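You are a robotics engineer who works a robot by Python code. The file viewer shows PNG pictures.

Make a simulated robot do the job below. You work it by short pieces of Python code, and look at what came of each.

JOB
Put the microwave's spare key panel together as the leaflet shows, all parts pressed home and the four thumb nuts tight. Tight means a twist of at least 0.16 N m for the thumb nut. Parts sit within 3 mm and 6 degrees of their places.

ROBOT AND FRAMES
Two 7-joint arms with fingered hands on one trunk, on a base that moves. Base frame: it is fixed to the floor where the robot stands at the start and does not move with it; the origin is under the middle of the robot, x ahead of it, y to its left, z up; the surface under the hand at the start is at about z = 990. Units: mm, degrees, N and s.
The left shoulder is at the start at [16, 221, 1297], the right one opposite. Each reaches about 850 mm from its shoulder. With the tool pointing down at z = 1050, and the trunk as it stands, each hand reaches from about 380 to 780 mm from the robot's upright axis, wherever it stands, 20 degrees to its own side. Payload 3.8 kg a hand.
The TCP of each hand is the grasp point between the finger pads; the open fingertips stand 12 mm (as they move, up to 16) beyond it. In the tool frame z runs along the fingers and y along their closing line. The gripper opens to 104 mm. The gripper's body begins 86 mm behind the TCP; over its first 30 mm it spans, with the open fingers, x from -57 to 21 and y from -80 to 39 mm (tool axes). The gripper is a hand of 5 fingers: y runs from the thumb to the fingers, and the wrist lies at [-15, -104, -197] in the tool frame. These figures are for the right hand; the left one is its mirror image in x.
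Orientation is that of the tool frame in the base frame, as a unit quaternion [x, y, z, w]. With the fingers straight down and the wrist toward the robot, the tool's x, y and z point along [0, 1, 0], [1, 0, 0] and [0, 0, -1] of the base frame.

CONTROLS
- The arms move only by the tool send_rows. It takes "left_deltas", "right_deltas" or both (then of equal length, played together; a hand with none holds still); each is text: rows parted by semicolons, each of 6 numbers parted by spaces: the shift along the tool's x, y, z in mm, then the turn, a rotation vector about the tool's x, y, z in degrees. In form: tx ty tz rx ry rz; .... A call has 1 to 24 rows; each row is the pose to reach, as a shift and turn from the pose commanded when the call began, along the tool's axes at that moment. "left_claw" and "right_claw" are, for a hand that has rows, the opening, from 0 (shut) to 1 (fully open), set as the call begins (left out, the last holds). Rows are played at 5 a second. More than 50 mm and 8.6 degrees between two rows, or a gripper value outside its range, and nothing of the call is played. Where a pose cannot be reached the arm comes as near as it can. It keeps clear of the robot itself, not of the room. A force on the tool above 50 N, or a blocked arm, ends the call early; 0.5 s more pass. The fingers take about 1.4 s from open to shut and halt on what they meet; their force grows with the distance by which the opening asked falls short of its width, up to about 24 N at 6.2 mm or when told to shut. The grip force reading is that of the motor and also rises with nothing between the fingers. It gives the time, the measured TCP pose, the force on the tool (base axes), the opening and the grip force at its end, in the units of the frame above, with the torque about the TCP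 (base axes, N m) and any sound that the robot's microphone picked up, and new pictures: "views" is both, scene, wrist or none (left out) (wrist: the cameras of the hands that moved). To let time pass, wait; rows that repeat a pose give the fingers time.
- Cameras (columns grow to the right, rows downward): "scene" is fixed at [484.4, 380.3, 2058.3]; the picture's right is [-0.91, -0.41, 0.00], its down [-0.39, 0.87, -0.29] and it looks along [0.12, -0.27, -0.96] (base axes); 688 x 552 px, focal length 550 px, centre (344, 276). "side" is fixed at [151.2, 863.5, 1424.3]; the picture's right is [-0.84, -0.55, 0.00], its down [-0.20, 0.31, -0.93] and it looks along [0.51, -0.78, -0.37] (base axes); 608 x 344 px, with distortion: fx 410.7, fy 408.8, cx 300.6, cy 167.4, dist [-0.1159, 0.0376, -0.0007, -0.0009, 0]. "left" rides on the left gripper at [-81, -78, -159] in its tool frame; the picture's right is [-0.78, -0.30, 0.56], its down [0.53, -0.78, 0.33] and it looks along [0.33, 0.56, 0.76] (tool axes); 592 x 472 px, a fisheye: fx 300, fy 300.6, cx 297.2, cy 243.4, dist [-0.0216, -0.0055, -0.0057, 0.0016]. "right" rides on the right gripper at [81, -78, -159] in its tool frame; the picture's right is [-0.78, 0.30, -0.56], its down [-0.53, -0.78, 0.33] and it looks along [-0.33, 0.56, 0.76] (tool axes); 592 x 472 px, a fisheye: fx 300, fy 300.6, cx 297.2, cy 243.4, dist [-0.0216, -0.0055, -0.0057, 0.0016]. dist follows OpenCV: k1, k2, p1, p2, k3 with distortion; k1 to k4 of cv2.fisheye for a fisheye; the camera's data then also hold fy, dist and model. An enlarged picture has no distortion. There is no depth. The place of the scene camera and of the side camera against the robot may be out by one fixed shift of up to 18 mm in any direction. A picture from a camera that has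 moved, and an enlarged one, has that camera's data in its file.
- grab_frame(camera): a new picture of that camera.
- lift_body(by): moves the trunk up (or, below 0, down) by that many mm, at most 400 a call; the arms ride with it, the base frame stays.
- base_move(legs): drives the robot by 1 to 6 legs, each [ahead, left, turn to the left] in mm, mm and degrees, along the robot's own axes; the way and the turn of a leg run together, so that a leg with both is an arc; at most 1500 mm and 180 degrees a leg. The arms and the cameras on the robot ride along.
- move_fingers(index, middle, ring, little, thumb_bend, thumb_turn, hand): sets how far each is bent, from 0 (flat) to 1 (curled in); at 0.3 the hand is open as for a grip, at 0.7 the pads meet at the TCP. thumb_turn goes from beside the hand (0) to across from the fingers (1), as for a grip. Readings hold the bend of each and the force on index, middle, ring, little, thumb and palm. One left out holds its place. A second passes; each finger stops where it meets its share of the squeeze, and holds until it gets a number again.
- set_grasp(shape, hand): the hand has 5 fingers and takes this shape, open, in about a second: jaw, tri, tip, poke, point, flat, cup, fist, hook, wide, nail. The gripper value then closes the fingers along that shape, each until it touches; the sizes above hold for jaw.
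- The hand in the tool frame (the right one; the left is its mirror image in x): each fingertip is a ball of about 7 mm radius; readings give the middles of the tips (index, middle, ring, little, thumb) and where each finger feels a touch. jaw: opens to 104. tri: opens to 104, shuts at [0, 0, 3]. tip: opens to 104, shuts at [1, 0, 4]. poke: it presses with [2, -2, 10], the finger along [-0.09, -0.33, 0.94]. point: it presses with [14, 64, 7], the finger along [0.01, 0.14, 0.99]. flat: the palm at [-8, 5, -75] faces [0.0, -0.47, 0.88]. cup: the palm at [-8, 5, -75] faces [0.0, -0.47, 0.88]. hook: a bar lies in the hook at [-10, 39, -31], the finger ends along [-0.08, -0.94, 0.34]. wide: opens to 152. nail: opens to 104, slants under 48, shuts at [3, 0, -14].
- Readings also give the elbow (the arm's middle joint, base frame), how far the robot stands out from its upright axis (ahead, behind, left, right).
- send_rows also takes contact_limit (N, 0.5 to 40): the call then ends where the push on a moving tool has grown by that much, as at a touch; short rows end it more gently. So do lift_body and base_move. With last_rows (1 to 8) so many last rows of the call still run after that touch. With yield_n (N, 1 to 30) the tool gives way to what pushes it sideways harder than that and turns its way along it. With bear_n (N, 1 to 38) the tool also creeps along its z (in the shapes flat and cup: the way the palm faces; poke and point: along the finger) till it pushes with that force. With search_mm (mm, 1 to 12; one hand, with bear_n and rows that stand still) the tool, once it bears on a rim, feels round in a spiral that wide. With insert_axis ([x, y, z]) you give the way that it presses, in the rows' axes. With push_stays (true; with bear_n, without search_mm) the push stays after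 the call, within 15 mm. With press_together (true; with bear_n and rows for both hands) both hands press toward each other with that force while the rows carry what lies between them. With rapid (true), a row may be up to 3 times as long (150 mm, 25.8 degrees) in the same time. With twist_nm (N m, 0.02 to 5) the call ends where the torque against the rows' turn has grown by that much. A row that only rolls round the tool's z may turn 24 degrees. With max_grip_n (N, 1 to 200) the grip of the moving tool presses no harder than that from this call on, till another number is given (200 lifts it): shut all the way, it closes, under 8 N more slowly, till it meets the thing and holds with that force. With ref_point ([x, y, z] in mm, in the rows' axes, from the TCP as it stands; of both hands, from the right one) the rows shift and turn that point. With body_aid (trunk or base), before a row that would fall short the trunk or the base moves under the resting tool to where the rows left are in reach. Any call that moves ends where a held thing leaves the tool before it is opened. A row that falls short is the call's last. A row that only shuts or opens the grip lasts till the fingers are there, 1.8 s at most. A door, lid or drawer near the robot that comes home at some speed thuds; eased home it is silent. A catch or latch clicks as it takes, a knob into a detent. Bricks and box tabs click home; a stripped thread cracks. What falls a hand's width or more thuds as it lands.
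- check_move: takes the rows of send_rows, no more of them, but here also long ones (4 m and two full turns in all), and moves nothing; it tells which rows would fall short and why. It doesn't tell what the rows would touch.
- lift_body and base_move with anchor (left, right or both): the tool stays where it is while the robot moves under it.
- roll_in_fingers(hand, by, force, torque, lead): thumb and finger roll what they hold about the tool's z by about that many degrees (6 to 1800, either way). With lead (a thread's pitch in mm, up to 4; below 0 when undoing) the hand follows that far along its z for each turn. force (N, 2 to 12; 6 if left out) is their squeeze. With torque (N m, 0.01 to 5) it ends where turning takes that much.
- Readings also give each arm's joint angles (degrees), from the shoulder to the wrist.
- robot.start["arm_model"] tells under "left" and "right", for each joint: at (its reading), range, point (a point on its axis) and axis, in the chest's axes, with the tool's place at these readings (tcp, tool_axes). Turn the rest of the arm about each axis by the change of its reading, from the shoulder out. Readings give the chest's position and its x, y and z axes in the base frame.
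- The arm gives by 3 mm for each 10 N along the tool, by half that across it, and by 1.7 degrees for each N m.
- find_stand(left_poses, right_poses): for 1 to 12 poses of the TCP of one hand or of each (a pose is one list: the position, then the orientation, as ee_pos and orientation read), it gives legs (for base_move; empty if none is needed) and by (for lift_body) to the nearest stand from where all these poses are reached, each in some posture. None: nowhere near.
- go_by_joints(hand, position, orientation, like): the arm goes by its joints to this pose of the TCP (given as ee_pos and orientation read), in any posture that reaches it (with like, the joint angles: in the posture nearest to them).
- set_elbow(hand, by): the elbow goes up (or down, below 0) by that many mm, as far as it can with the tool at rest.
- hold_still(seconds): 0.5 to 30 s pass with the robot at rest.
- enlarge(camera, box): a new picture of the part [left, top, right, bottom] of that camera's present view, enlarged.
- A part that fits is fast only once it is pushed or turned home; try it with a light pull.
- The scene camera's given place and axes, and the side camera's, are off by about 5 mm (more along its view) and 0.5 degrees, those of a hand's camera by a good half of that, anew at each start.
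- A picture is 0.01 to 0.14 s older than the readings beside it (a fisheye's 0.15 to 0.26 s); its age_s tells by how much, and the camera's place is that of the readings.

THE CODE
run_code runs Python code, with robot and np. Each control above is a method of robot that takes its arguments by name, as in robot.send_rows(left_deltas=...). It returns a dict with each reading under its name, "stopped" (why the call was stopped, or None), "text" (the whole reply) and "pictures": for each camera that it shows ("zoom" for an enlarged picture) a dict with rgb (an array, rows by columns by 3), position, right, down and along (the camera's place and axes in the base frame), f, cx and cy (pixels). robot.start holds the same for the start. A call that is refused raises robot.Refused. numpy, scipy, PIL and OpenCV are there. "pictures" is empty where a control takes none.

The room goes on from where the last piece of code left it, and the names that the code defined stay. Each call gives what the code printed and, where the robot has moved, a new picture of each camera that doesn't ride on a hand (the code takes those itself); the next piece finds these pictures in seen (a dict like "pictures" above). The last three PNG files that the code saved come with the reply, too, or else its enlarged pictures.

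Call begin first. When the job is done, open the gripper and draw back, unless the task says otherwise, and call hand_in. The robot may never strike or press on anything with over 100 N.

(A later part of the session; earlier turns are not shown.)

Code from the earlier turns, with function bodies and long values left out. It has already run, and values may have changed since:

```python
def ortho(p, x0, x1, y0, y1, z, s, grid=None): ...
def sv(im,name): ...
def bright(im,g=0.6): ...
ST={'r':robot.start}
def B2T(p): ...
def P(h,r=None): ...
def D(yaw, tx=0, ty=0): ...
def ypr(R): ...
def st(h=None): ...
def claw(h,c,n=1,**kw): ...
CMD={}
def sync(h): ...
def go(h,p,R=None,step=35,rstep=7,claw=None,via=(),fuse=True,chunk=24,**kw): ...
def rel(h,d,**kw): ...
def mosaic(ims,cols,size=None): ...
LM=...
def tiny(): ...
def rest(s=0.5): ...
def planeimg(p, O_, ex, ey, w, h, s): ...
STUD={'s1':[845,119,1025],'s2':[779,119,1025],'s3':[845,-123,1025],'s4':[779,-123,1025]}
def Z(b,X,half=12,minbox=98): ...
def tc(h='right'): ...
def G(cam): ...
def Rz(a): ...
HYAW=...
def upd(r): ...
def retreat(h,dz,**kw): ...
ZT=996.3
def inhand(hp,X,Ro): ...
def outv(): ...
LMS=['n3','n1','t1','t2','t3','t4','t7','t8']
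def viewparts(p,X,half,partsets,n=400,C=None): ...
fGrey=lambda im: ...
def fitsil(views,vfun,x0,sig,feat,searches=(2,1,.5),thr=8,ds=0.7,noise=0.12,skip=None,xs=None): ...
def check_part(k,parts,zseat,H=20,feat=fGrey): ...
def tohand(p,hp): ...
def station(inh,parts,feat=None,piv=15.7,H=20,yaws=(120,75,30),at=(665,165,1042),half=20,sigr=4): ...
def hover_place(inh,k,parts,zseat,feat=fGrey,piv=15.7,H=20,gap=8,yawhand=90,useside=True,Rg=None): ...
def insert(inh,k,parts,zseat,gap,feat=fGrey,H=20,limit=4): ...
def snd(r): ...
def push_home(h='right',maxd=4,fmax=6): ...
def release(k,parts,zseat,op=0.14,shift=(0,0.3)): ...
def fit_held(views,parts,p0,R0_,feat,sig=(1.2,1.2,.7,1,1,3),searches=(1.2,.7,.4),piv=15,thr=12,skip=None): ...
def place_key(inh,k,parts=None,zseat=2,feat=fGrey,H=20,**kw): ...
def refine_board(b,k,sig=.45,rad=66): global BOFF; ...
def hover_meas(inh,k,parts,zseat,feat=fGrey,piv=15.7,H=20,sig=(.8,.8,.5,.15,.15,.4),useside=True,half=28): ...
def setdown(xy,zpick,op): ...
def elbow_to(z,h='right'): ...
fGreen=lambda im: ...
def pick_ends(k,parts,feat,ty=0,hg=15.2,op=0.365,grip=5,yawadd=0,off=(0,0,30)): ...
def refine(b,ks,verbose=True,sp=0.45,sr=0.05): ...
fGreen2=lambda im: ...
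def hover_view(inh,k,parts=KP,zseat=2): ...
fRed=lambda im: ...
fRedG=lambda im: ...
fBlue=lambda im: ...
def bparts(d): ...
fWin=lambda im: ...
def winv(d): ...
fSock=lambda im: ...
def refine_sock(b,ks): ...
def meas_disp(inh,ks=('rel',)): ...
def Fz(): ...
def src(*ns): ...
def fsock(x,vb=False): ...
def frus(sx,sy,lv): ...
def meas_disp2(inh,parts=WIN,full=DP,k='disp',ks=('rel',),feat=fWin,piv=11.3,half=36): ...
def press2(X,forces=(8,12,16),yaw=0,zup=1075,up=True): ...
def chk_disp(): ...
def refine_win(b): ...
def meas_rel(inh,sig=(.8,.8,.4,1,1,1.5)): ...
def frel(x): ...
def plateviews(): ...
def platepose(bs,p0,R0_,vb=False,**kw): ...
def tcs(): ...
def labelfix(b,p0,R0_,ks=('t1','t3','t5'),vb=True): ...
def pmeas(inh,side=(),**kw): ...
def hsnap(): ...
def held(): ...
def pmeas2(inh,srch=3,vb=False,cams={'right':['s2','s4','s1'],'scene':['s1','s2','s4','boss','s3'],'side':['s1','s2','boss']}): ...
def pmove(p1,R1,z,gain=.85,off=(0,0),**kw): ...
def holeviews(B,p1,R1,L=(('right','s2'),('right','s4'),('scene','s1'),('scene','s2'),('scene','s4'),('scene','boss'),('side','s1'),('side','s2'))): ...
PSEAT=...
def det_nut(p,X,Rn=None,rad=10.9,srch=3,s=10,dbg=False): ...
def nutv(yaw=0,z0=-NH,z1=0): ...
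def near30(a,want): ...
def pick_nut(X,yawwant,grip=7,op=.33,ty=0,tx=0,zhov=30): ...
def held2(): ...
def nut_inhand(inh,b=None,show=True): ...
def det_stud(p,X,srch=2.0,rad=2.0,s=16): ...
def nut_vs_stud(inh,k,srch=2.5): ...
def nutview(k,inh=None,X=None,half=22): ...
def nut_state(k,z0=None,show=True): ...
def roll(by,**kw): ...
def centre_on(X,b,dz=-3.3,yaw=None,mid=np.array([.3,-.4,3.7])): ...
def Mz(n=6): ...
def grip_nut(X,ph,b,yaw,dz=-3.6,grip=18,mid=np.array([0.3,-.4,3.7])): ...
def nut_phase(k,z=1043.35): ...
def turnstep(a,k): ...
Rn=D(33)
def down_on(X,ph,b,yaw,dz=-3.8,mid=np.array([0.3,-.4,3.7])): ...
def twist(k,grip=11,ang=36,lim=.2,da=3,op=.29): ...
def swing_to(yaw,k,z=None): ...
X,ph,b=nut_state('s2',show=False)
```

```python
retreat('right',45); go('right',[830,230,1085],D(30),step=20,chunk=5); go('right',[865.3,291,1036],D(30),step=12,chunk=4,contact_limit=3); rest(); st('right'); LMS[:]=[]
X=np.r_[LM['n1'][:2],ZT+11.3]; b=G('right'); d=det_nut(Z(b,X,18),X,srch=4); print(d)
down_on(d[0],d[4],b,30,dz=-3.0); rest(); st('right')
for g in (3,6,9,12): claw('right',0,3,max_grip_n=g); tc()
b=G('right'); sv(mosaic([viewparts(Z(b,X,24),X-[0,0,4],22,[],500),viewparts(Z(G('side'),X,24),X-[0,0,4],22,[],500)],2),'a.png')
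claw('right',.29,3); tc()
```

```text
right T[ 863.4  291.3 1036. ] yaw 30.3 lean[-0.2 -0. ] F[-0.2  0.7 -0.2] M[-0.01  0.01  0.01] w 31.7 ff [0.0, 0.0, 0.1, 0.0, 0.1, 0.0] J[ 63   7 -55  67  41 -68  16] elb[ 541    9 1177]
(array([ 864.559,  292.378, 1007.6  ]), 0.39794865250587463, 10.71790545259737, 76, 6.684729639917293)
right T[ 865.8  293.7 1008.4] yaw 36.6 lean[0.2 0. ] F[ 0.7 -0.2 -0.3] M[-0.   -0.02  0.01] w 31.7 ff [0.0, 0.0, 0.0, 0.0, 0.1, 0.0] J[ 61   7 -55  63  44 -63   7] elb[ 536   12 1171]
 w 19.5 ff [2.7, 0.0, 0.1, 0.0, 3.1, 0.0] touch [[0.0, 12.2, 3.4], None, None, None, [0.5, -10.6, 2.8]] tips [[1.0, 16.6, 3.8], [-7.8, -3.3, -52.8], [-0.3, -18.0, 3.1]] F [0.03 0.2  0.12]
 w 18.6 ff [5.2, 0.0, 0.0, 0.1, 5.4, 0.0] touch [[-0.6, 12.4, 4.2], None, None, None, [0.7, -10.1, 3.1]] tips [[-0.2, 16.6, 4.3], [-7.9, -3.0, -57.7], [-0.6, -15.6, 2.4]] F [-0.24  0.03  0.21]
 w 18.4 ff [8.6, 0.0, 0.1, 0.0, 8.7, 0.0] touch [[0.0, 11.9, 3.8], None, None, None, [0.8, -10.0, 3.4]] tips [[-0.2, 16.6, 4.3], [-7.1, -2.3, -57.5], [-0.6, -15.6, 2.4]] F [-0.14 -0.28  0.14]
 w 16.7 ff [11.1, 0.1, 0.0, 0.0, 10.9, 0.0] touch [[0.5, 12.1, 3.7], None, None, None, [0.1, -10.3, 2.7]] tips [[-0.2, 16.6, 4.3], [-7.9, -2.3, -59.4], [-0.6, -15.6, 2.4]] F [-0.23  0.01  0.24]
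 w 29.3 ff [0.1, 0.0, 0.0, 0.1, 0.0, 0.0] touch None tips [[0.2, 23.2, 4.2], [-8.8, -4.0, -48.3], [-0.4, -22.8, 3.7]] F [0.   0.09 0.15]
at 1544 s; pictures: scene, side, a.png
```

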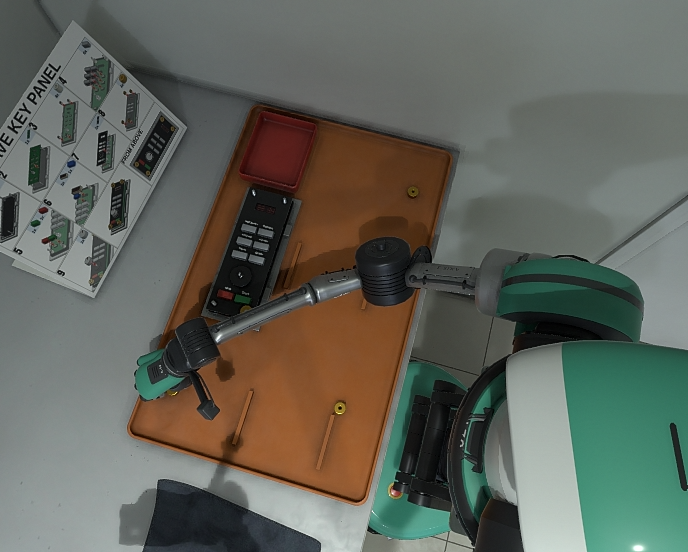

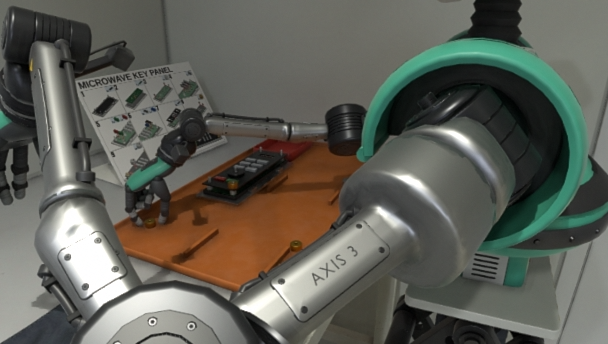

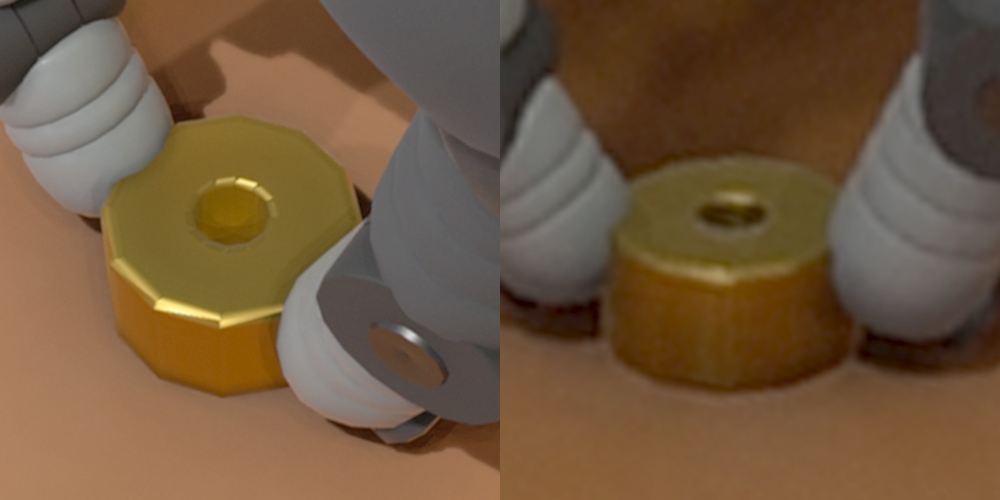

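```python
NE=11.3; NB=11.6
def lift_nut(Xn,ph,grip=7):
    claw('right',0,4,max_grip_n=grip); rest(); tc(); b=G('right'); inh=inhand(b['hp'],np.r_[Xn[:2],ZT+NE],Rz(ph))
    rel('right',[0,0,8],step=2,fuse=False); rest(1); tc(); held2(); return nut_inhand((inh[0]+[0,0,.4],inh[1]))
def over_stud(inh,k,yaw,via=()):
    for w in via: go('right',w[0],w[1],step=18,rstep=6,chunk=4); held2()
    Rn=D(yaw); go('right',STUD[k]+[0,0,30+NB]-Rn.apply(inh[0]),Rn,step=15,rstep=6,chunk=4); go('right',STUD[k]+[0,0,25+NB]-Rn.apply(inh[0]),Rn,step=5); st('right'); held2(); print(outv())
    return nut_vs_stud(inh,k)
rel('right',[0,0,-1],fuse=False); rest(); b=G('right'); d=det_nut(Z(b,X,18),X,srch=3); print(d)
inh=lift_nut(d[0],d[4]); rel('right',[0,0,65],step=12)
inh,d=over_stud(inh,'s1',12)
```

```text
(array([ 866.007,  293.035, 1007.6  ]), 0.2993781864643097, 10.85269668446102, 64, 3.7692124408501257)
 w 19.4 ff [6.7, 0.1, 0.1, 0.1, 6.7, 0.0] touch [[-0.2, 11.6, 4.3], None, None, None, [-0.2, -11.7, 2.2]] tips [[1.4, 15.6, 3.7], [-7.4, -1.6, -58.3], [0.9, -17.2, 3.1]] F [-0.33 -0.17  0.21]
 w 19.4 ff [6.6, 0.0, 0.0, 0.0, 6.7, 0.0] touch [[0.6, 10.7, 4.3], None, None, None, [0.2, -11.9, 2.0]] tips [[1.4, 15.6, 3.7], [-7.4, -1.6, -58.3], [0.9, -17.2, 3.1]] F [ 0.02 -0.01 -0.6 ]
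 nut in hand [-0.16 -0.34  0.44] [ 0.37 10.86 63.   27.4 ]
right T[ 837.3  119.7 1083.6] yaw 12.0 lean[-0.2 -0. ] F[ 0.4  0.2 -0.7] M[-0.04  0.02  0.  ] w 17.7 ff [6.5, 0.0, 0.0, 0.0, 6.5, 0.0] J[ 57  32 -47  94  42 -80  30] elb[ 499 -116 1171]
-195
 nut in hand [ 0.22 -0.65  0.44] [ 0.38 11.02 72.   26.46]
 stud seen [ 1.02 -0.46  0.  ] 8.5 nut-stud [-1.68  0.33 25.06]
at 1557 s; pictures: scene, side, a.png
```

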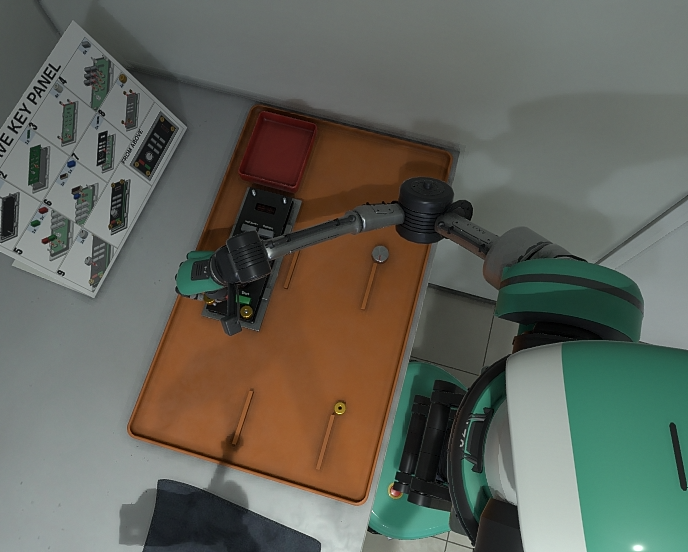

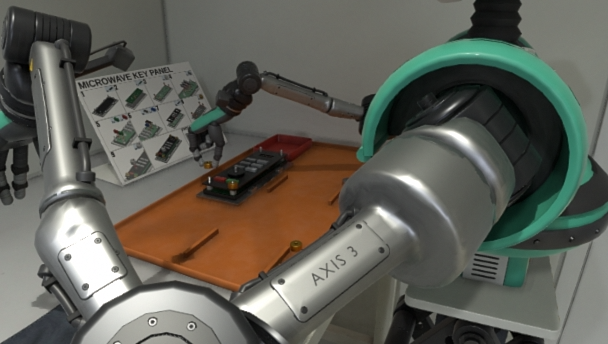

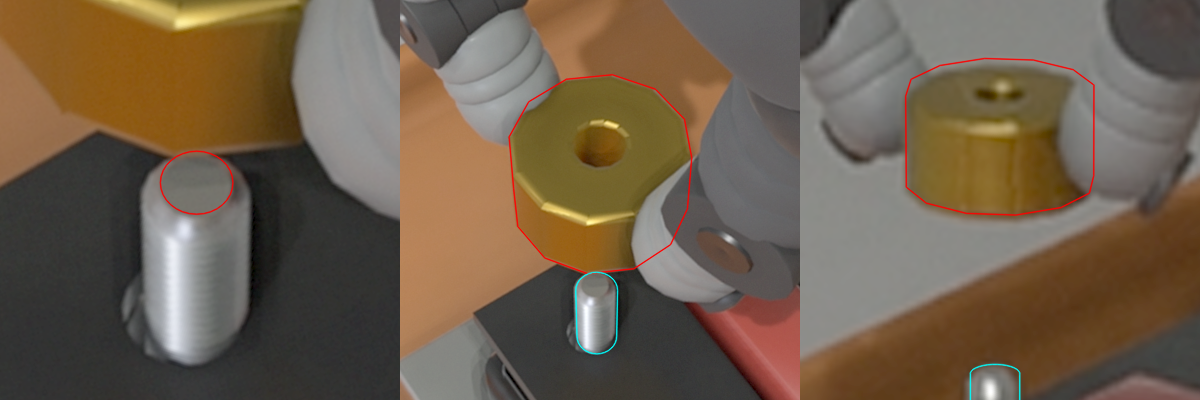

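```python
def drop_on(inh,d,k):
    if np.linalg.norm(d[:2])>.7:
        rel('right',[-d[0]*.8,-d[1]*.8,0],fuse=False); inh,d=nut_vs_stud(inh,k)
    if np.linalg.norm(d[:2])>1.1: raise RuntimeError('off')
    rel('right',[-d[0]*.6,-d[1]*.6,-d[2]+3],step=5,fuse=False,contact_limit=2)
    r=rel('right',[0,0,-16],step=.8,contact_limit=1.8,fuse=False); rest(); tc()
    z=CMD['right'][0][2]; b=G('right'); hp=b['hp']; dep=(hp[0]+hp[1].apply(inh[0]))[2]-NB-STUD[k][2]; print(' depth',round(dep,1))
    inh=nut_inhand(inh,show=False); nutview(k,inh); return inh,dep
inh,dep=drop_on(inh,d,'s1')
if dep<-9:
    r=roll(720,force=6,lead=1.33); st('right'); tc(); X,ph,b=nut_state('s1',1044.6)
```

```text
nut in hand [ 0.26 -0.64  0.44] [ 0.38 11.   70.    0.02]
 stud seen [ 1.02 -0.22  0.  ] 11.5 nut-stud [-0.29  0.57 25.31]
STOPPED: stopped in row 8 (right hand): the force on the tool changed by as much as was asked; the commanded pose now lies on the row's line, as far along as the tool got
 w 17.7 ff [6.9, 0.0, 0.0, 0.0, 7.0, 0.0] touch [[0.1, 11.6, 3.7], None, None, None, [0.5, -11.2, 3.2]] tips [[1.2, 15.4, 4.2], [-7.4, -1.6, -58.3], [-0.2, -16.3, 2.6]] F [-0.44  0.22 -0.28]
 depth -1.4
 nut in hand [-0.09 -0.54  0.44] [ 0.37 10.93 59.    1.01]
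 nut-stud top [ 0.77 -0.19 -1.45]
at 1562 s; pictures: scene, side, a.png
```

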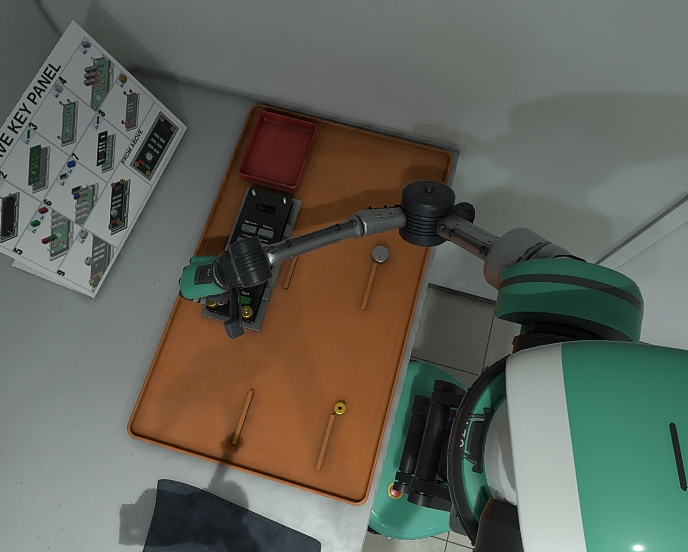

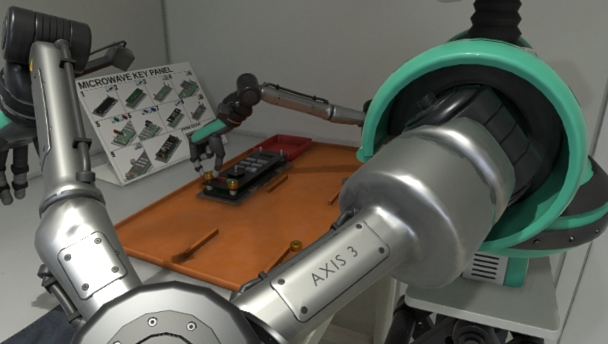

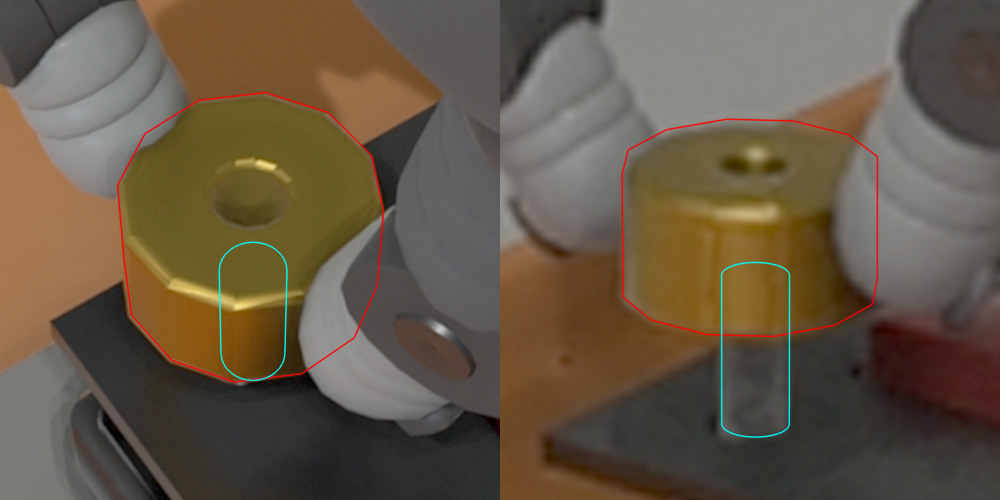

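```python
def slide_on(inh,k,tries=4):
    for i in range(tries):
        dep=(CMD['right'][0]+CMD['right'][1].apply(inh[0]))[2]-NB-STUD[k][2]
        r=rel('right',[0,0,-12.3-dep],step=.7,contact_limit=2.2,fuse=False); r=rest(); F=B2T(r['right_mean force'])
        b=G('right'); hp=b['hp']; dep=(hp[0]+hp[1].apply(inh[0]))[2]-NB-STUD[k][2]; print(' depth',round(dep,1),np.round(F,1))
        if dep<-9.3: break
        if np.linalg.norm(F[:2])>.6: rel('right',np.r_[F[:2]*.25,0],fuse=False)
    inh=nut_inhand(inh,show=False); nutview(k,inh); return inh,dep
inh,dep=slide_on(inh,'s1')
if dep<-9:
    r=roll(720,force=6,lead=1.33); st('right'); tc(); X,ph,b=nut_state('s1',1044.6)
```

```text
STOPPED: stopped in row 16 (right hand): the force on the tool changed by as much as was asked; the commanded pose now lies on the row's line, as far along as the tool got
 depth -9.9 [-0.9 -0.2  1. ]
 nut in hand [ 0.01 -0.72  0.44] [ 0.35 11.16 73.   27.88]
 nut-stud top [ 0.69 -0.05 -9.92]
['time_s: 1603.9', 'fingers rolled: 719.0', 'strokes: 19'] [-0.01  0.01  0.  ]
right T[ 840.8  119.2 1045. ] yaw 11.8 lean[-0.1  0.1] F[-0.   0.7  0.6] M[-0.   -0.01 -0.01] w 26.5 ff [0.0, 0.1, 0.1, 0.0, 0.0, 0.0] J[ 53  32 -48  92  39 -76  30] elb[ 491 -116 1159]
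 w 26.5 ff [0.0, 0.1, 0.1, 0.0, 0.0, 0.0] touch None tips [[1.4, 20.8, 3.5], [-8.9, -3.8, -47.4], [0.4, -21.2, 3.2]] F [-0.21 -0.    0.2 ]
 nut s1 outline z 1044.3 lateral [-0.03 -0.05] phase 17.7 inl 94 stud [ 1.16 -0.33] 12.2
at 1605 s; pictures: scene, side, a.png
```

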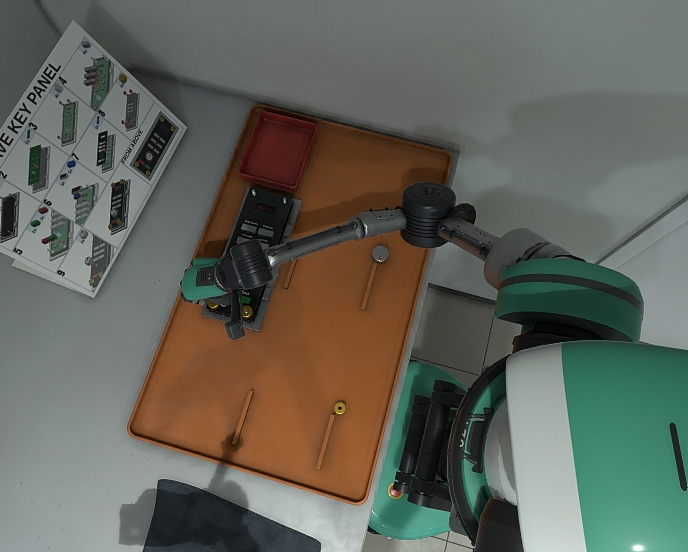

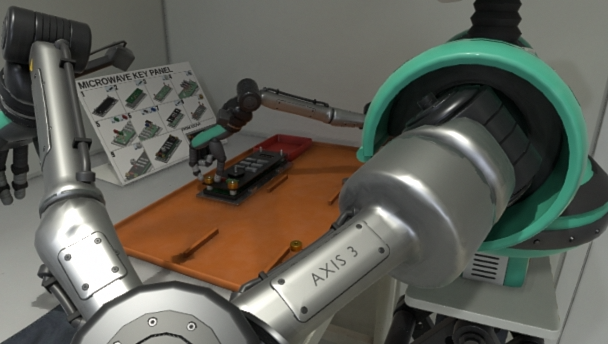

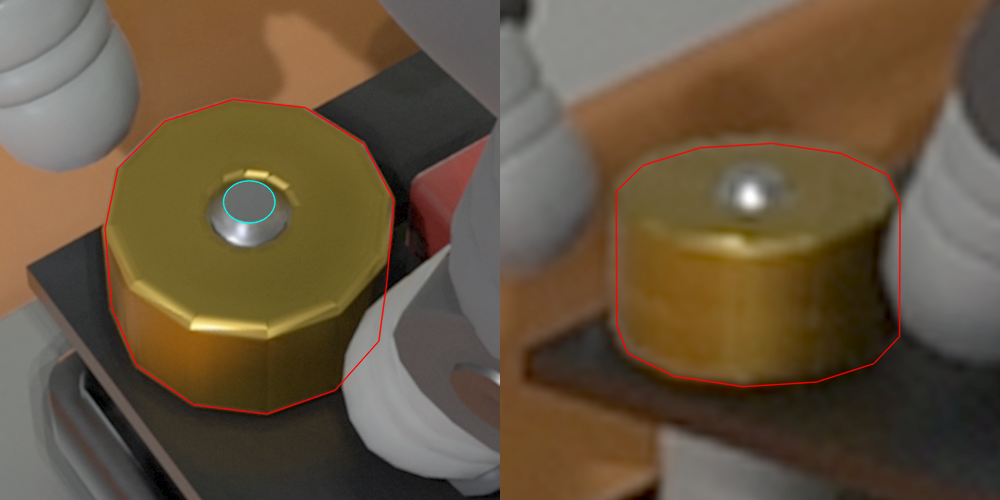

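```python
claw('right',.29,2); swing_to(-3,'s1'); X,ph,b=nut_state('s1',show=False); centre_on(X,b,dz=-3.0); rest(); st('right')
claw('right',0,3,max_grip_n=6); tc()
r=roll(420,force=8,lead=1.0); st('right'); tc(); X,ph,b=nut_state('s1',1043.5)
```

```text
nut s1 outline z 1044.37 lateral [-0. -0.] phase 17.8 inl 92 stud [ 1.23 -0.44] 12.6
right T[ 839.   119.2 1044.7] yaw -2.9 lean[-0.1  0.2] F[-0.5 -0.1  0.1] M[ 0.03 -0.01  0.04] w 28.6 ff [0.0, 0.1, 0.0, 0.0, 0.0, 0.1] J[ 53  29 -49  93  30 -83  46] elb[ 495 -101 1151]
 w 17.1 ff [6.3, 0.1, 0.1, 0.0, 6.2, 0.1] touch [[0.2, 11.0, 4.3], None, None, None, [1.3, -10.7, 3.3]] tips [[0.1, 16.1, 3.3], [-9.1, -2.7, -55.8], [0.0, -16.2, 3.4]] F [ 0.45 -0.22  0.01]
['time_s: 1637.8', 'fingers rolled: 418.0', 'strokes: 14'] [-0.03  0.1  -0.01]
right T[ 839.   117.  1043.8] yaw -2.7 lean[-0.2  0. ] F[0.1 0.2 1.5] M[0.02 0.07 0.  ] w 24.2 ff [0.0, 0.0, 0.0, 0.1, 0.1, 0.1] J[ 53  29 -49  93  30 -83  46] elb[ 498 -101 1152]
 w 24.2 ff [0.0, 0.0, 0.0, 0.1, 0.1, 0.1] touch None tips [[0.0, 20.8, 5.3], [-7.8, -3.2, -48.0], [-0.4, -21.7, 2.9]] F [0.11 0.14 1.78]
 nut s1 outline z 1042.95 lateral [-0.06 -0.05] phase 26.1 inl 92 stud [ 0.72 -0.01] 9.8
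at 1639 s; pictures: scene, side, a.png
```

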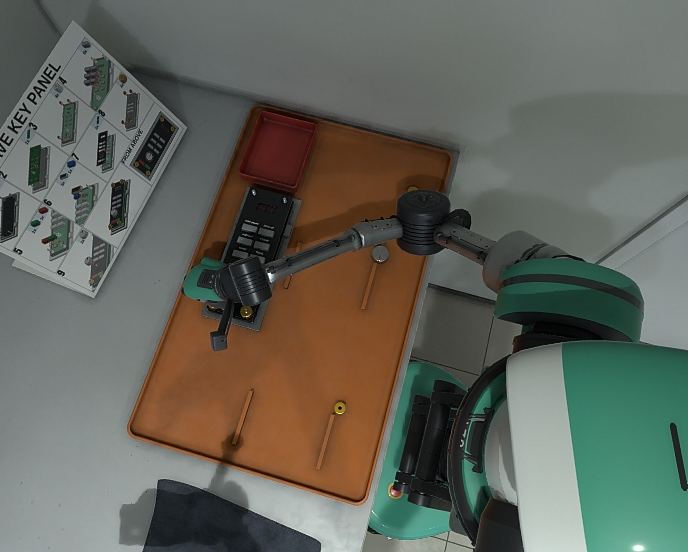

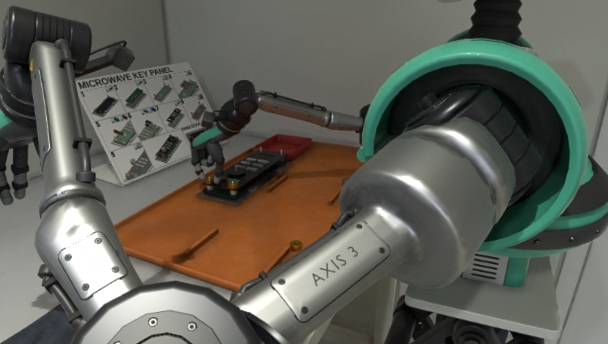

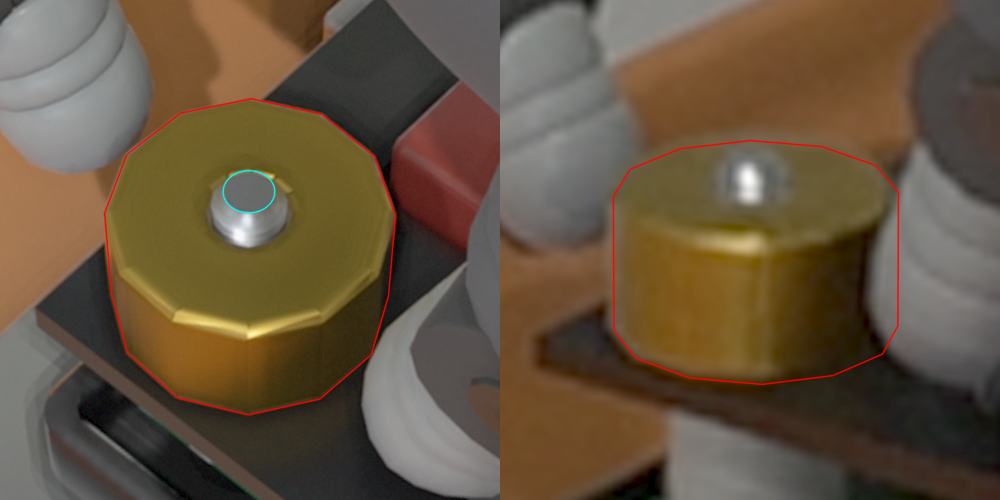

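```python
rel('right',[0,0,1.0],fuse=False); claw('right',.29,2); m,f=Mz(4); print(np.round(m,3),np.round(f,1)); st('right')
def twist2(k,yaw,grip=15,n=6,da=4,lim=.21,dz=-2.8,z=None):
    X,ph,b=nut_state(k,z,show=False); y0=near30(ph,yaw); swing_to(y0,k); X,ph,b=nut_state(k,show=False); centre_on(X,b,dz=dz); m0,f0=Mz(3); print(' start yaw',round(y0,1),np.round(m0,2),np.round(f0,1))
    claw('right',0,2,max_grip_n=grip); log=[]
    for i in range(n):
        r=turnstep(da,k); m=B2T(r['right_moment']); log.append(m[2]); t=np.array(r['right_fingertips'])[[0,4]]
        print('  ',round(ypr(P('right')[1])[0],1),'Mz',round(m[2],2),'F',np.round(B2T(r['right_contact_force']),1),r['right_finger forces'][0],r['right_finger forces'][4],t.tolist())
        if m[2]>lim or abs(t[1,0])>5 or min(r['right_finger forces'][0],r['right_finger forces'][4])<3: break
    if m[2]>lim: r=rest(); print('   hold Mz',round(B2T(r['right_moment'])[2],2))
    claw('right',.29,3,max_grip_n=10); rest(); sync('right'); X,ph2,b=nut_state(k); print(' phase change',round((ph2-ph+15)%30-15,1)); return log
log=twist2('s1',5,grip=14,n=5)
```

```text
[-0.006 -0.007 -0.007] [ 0.2 -0.1  0. ]
right T[ 838.7  118.1 1043.8] yaw -2.7 lean[0. 0.] F[ 0.2 -0.1 -0.2] M[-0.   -0.01  0.02] w 26.1 ff [0.1, 0.0, 0.0, 0.0, 0.0, 0.1] J[ 53  29 -49  93  29 -83  46] elb[ 498 -101 1152]
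 nut s1 outline z 1043.01 lateral [-0.05 -0.04] phase 25.9 inl 95 stud [0.7  0.01] 9.7
 nut s1 outline z 1043.0 lateral [-0.08 -0.07] phase 26.0 inl 95 stud [ 0.95 -0.3 ] 9.4
 start yaw -4.1 [-0.01  0.01  0.  ] [ 0.1 -0.1  0.2]
   -8.2 Mz -0.05 F [ 1.3 -3.4  1.5] 13.0 11.9 [[4.0, 10.7, 3.7], [0.5, -14.3, 3.6]]
   -12.1 Mz -0.01 F [ 1.2 -3.6  1.8] 13.4 12.8 [[4.0, 10.7, 3.7], [0.3, -14.1, 2.1]]
   -16.0 Mz 0.09 F [ 1.2 -3.3  0.6] 13.7 12.7 [[4.0, 10.7, 3.7], [0.3, -14.1, 2.1]]
   -19.8 Mz 0.15 F [ 0.6 -4.3  0.3] 13.8 13.8 [[0.6, 11.5, 4.5], [0.4, -14.5, 2.6]]
SHORT right 10.3 0.6
   -23.7 Mz 0.05 F [11.   8.8  0.2] 13.3 7.6 [[0.2, 7.3, 3.3], [7.8, -2.3, -0.6]]
 nut s1 outline z 1043.14 lateral [0.04 0.01] phase 26.1 inl 88 stud [-1.13 -0.48] 13.5
 phase change 0.0
at 1655 s; pictures: scene, side, a.png
```

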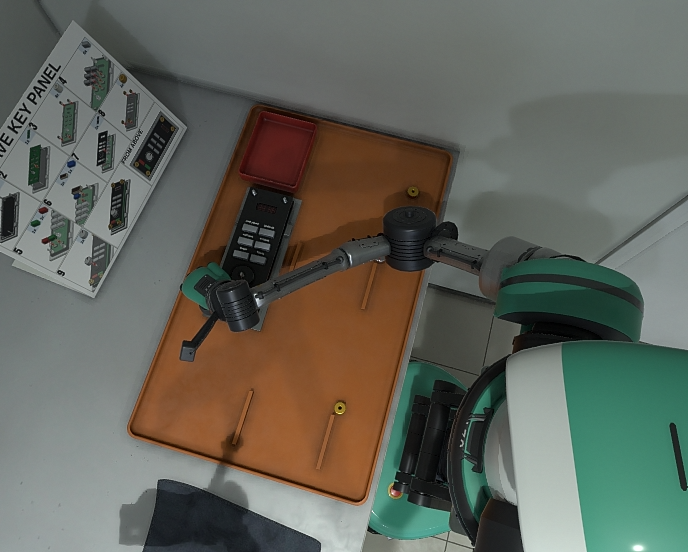

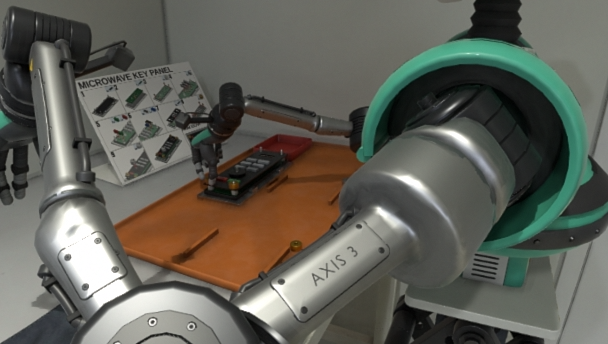

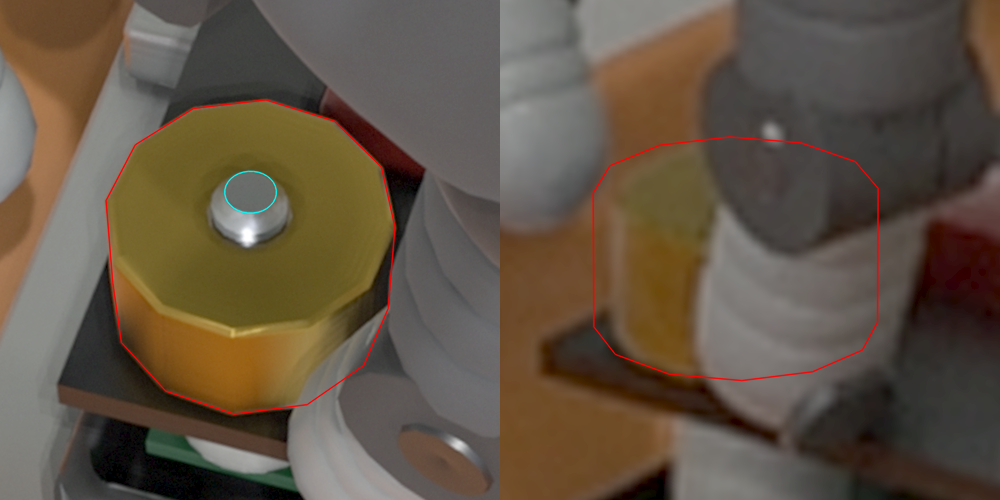

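```python
swing_to(-22,'s1'); X,ph,b=nut_state('s1',show=False); centre_on(X,b,dz=-2.8); m0,f0=Mz(3); print(np.round(m0,2),np.round(f0,1))
claw('right',0,3,max_grip_n=9); tc()
def steps(k,das,stopM=9):
    for da in das:
        r=turnstep(da,k); m=B2T(r['right_moment']); t=np.array(r['right_fingertips'])[[0,4]]; ph_=nut_phase(k)
        print('  ',round(ypr(P('right')[1])[0],1),'Mz',round(m[2],2),'F',np.round(B2T(r['right_contact_force']),1),r['right_finger forces'][0],r['right_finger forces'][4],t.tolist(),'gap',round(t[0,1]-t[1,1],1),ph_)
        if abs(m[2])>stopM or abs(t[1,0])>5 or min(r['right_finger forces'][0],r['right_finger forces'][4])<3: break
steps('s1',[-4]*6)
claw('right',.29,3); rest(); sync('right'); X,ph2,b=nut_state('s1')
```

```text
SHORT right 8.0 1.1
 nut s1 outline z 1043.08 lateral [-0.05 -0.02] phase 25.6 inl 91 stud [-1.58 -0.22] 11.6
[0.01 0.   0.  ] [-0.   0.1 -0.1]
 w 16.3 ff [8.0, 0.0, 0.0, 0.0, 6.9, 0.0] touch [[1.1, 11.3, 4.5], None, None, None, [-0.2, -12.0, 2.8]] tips [[-0.1, 13.4, 4.7], [-7.5, -3.6, -56.2], [-0.5, -16.3, 3.1]] F [ 0.45 -0.15  0.04]
   -18.9 Mz -0.04 F [-1.4 -0.5 -0.3] 7.0 7.5 [[0.1, 12.9, 4.0], [0.3, -16.3, 3.0]] gap 29.2 (27.1, 64)
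   -15.1 Mz -0.09 F [-0.6 -1.2 -0.7] 7.7 8.0 [[0.3, 14.0, 4.4], [2.2, -15.8, 3.2]] gap 29.8 (26.4, 63)
   -11.1 Mz -0.11 F [ 0.4 -1.7 -0.1] 8.6 7.0 [[0.3, 14.0, 4.4], [1.0, -16.6, 3.1]] gap 30.6 (25.1, 54)
   -7.1 Mz -0.08 F [ 0.9 -2.  -0.3] 8.0 7.1 [[0.3, 14.0, 4.4], [-1.3, -16.5, 2.9]] gap 30.5 (25.3, 63)
   -3.1 Mz -0.05 F [ 1.2 -2.5  0.3] 8.1 7.7 [[-0.1, 12.7, 3.8], [0.4, -15.8, 2.3]] gap 28.5 (25.7, 62)
   0.9 Mz -0.05 F [ 1.  -1.7 -1. ] 8.6 7.4 [[-0.2, 13.3, 4.2], [0.7, -15.3, 3.0]] gap 28.6 (27.4, 57)
 nut s1 outline z 1042.99 lateral [0.04 0.04] phase 25.6 inl 87 stud [-1.85 -0.15] 9.8
at 1669 s; pictures: scene, side, a.png
```

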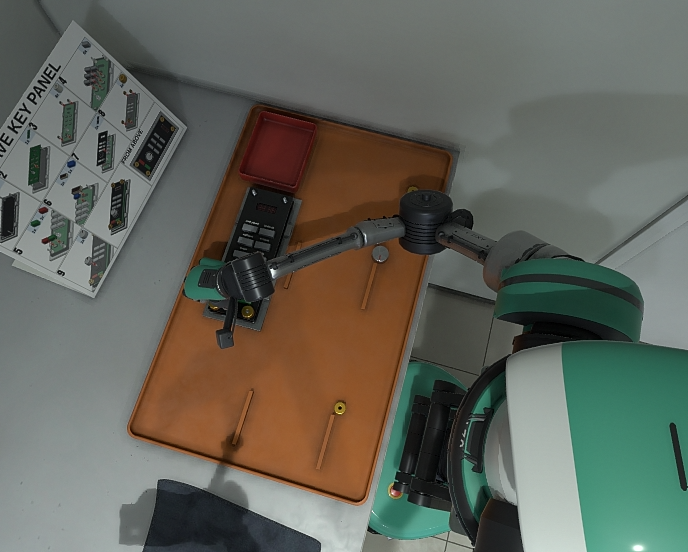

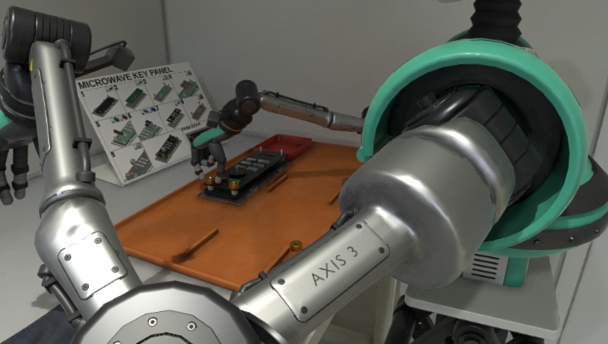

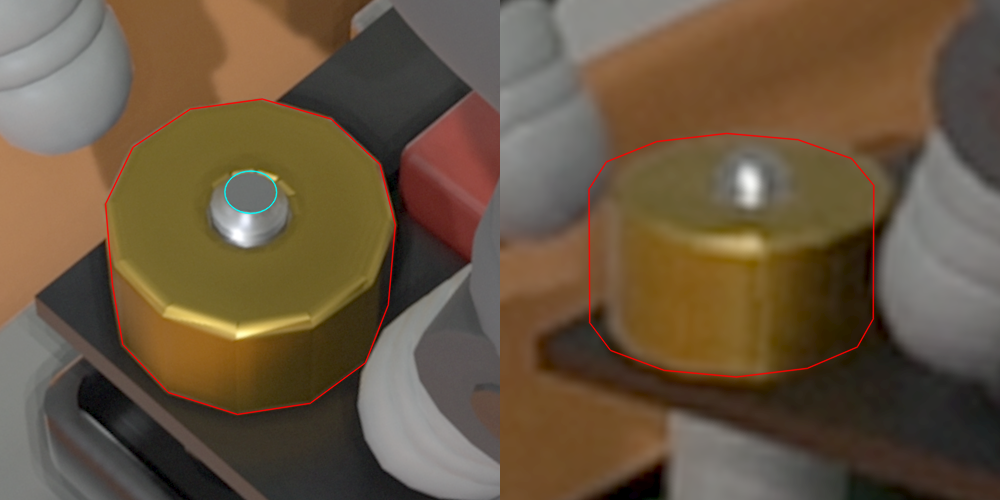

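```python
def qtwist(k,yaw,grip=13,angs=(7,14,21,28),lim=.19,dz=-3.0,shift=-2.2,off=0,z=None,x0=0):
    X,ph,b=nut_state(k,z,show=False); y0=near30(ph+off,yaw); swing_to(y0,k); X,ph,b=nut_state(k,show=False); centre_on(X,b,dz=dz,mid=np.array([.3+x0,-.6,3.7])); m0,f0=Mz(2); print(' start yaw',round(y0,1),np.round(m0,2),np.round(f0,1))
    r=claw('right',0,1,max_grip_n=grip); print('  gripped',r['right_finger forces'],np.array(r['right_fingertips'])[[0,4]].tolist(),'Mz',round(B2T(r['right_moment'])[2],2))
    r=upd(robot.send_rows(right_deltas='; '.join('%.2f 0 0 0 0 %g'%(shift*min(1,a/20),a) for a in angs),twist_nm=lim))
    print('  yaw',round(ypr(P('right')[1])[0],1),'Mz',round(B2T(r['right_moment'])[2],2),'F',np.round(B2T(r['right_contact_force']),1),r['right_finger forces'],np.array(r['right_fingertips'])[[0,4]].tolist())
    claw('right',.29,2,max_grip_n=10); rest(); sync('right'); X,ph2,b=nut_state(k); print(' phase change',round((ph2-ph+15)%30-15,1)); return r
r=qtwist('s1',0)
```

```text
nut s1 outline z 1042.97 lateral [-0.04 -0.04] phase 25.4 inl 87 stud [-1.73 -0.11] 10.0
 nut s1 outline z 1042.95 lateral [-0.1  -0.09] phase 25.5 inl 94 stud [-2.43 -0.48] 10.1
 start yaw -4.6 [0.   0.02 0.01] [ 0.2 -0.1  0.9]
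  gripped [13.9, 0.0, 0.0, 0.1, 9.4, 0.0] [[2.9, 10.6, 4.5], [-3.8, -14.2, 3.0]] Mz 0.02
  yaw -33.1 Mz -0.1 F [ -2.  -12.2   3.1] [14.6, 0.0, 0.0, 0.1, 30.7, 0.0] [[3.9, 4.2, 3.9], [-3.0, -5.0, -0.1]]
 nut s1 outline z 1043.01 lateral [0.02 0.01] phase 22.8 inl 80 stud [-0.69 -0.27] 14.2
 phase change -2.7
at 1680 s; pictures: scene, side, a.png
```

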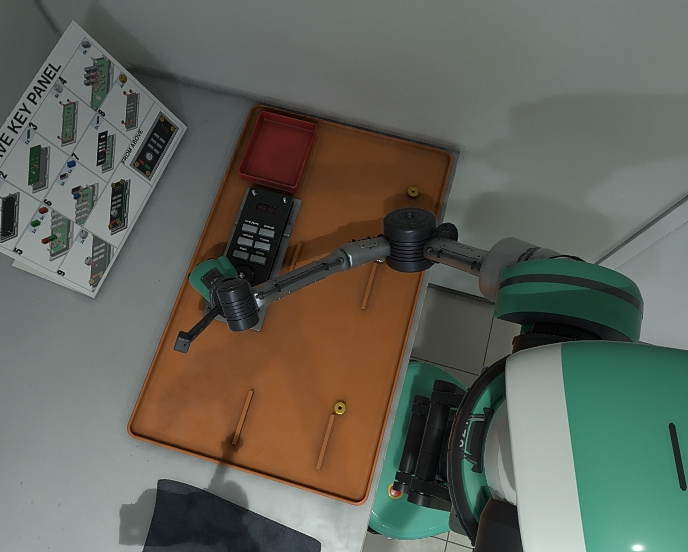

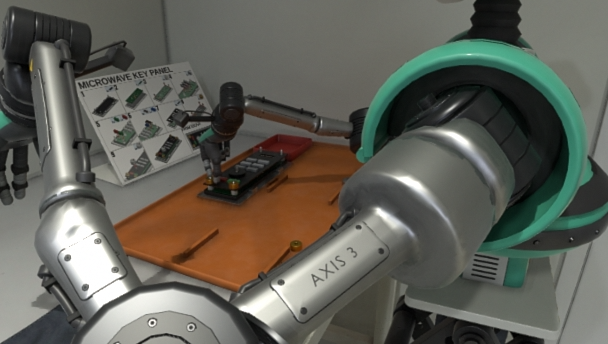

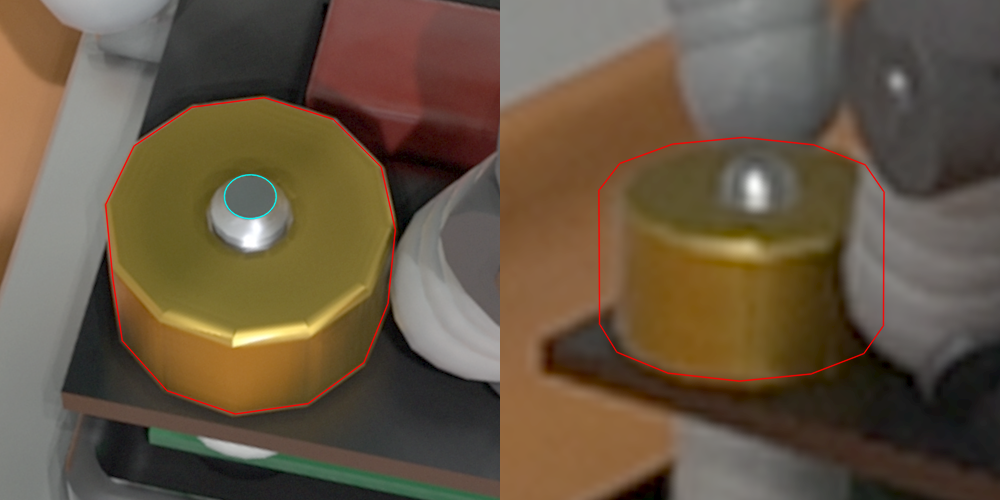

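```python
retreat('right',50); go('right',[720,230,1110],D(20),step=20,rstep=6,chunk=4); rest(); st('right')
sc=G('scene'); sd=G('side')
def scene_nut(k,z=1043.2):
    X=np.r_[STUD[k][:2],z]; out=[]
    for i in range(3):
        s_=G('scene'); d=det_nut(Z(s_,X,16),X,srch=3); out.append(np.r_[(d[0]-X)[:2],d[4],d[3]])
    print(k,np.round(out,2).tolist()); return out
scene_nut('s1'); scene_nut('s2')
for k in ('s3','s4'): S,s_=det_stud(Z(sc,STUD[k],14),STUD[k],3); print(k,np.round(S-STUD[k],2),s_)
M=Rz(HYAW).as_matrix(); sv(bright(planeimg(Z(sc,PSEAT,160),PSEAT,-M[:,1],M[:,0],320,140,4)),'a.png')
sv(mosaic([bright(ortho(Z(sc,np.array([x,y,1005.]),45),x-40,x+40,y-40,y+40,1007.6,5,10)) for x,y in[(553,241),(525,-229),(558,-76)]],3),'b.png')
```

```text
right T[ 721.   229.5 1111. ] yaw 20.0 lean[-0.1  0.1] F[-0.1 -0.9 -0.6] M[ 0.01 -0.02  0.01] w 28.8 ff [0.1, 0.1, 0.1, 0.0, 0.0, 0.0] J[ 53  24 -48 115  36 -96  40] elb[ 507  -81 1145]
s1 [[-2.0, 0.04, 22.68, 89.0], [-2.0, 0.04, 22.65, 89.0], [-2.0, 0.04, 22.66, 89.0]]
s2 [[-2.28, -0.78, 5.47, 86.0], [-2.27, -0.77, 5.42, 85.0], [-2.28, -0.77, 5.55, 87.0]]
s3 [ 0.04 -0.28  0.  ] 9.290102005004883
s4 [ 0.04 -0.68  0.  ] 9.315256118774414
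at 1686 s; pictures: scene, side, a.png, b.png
```

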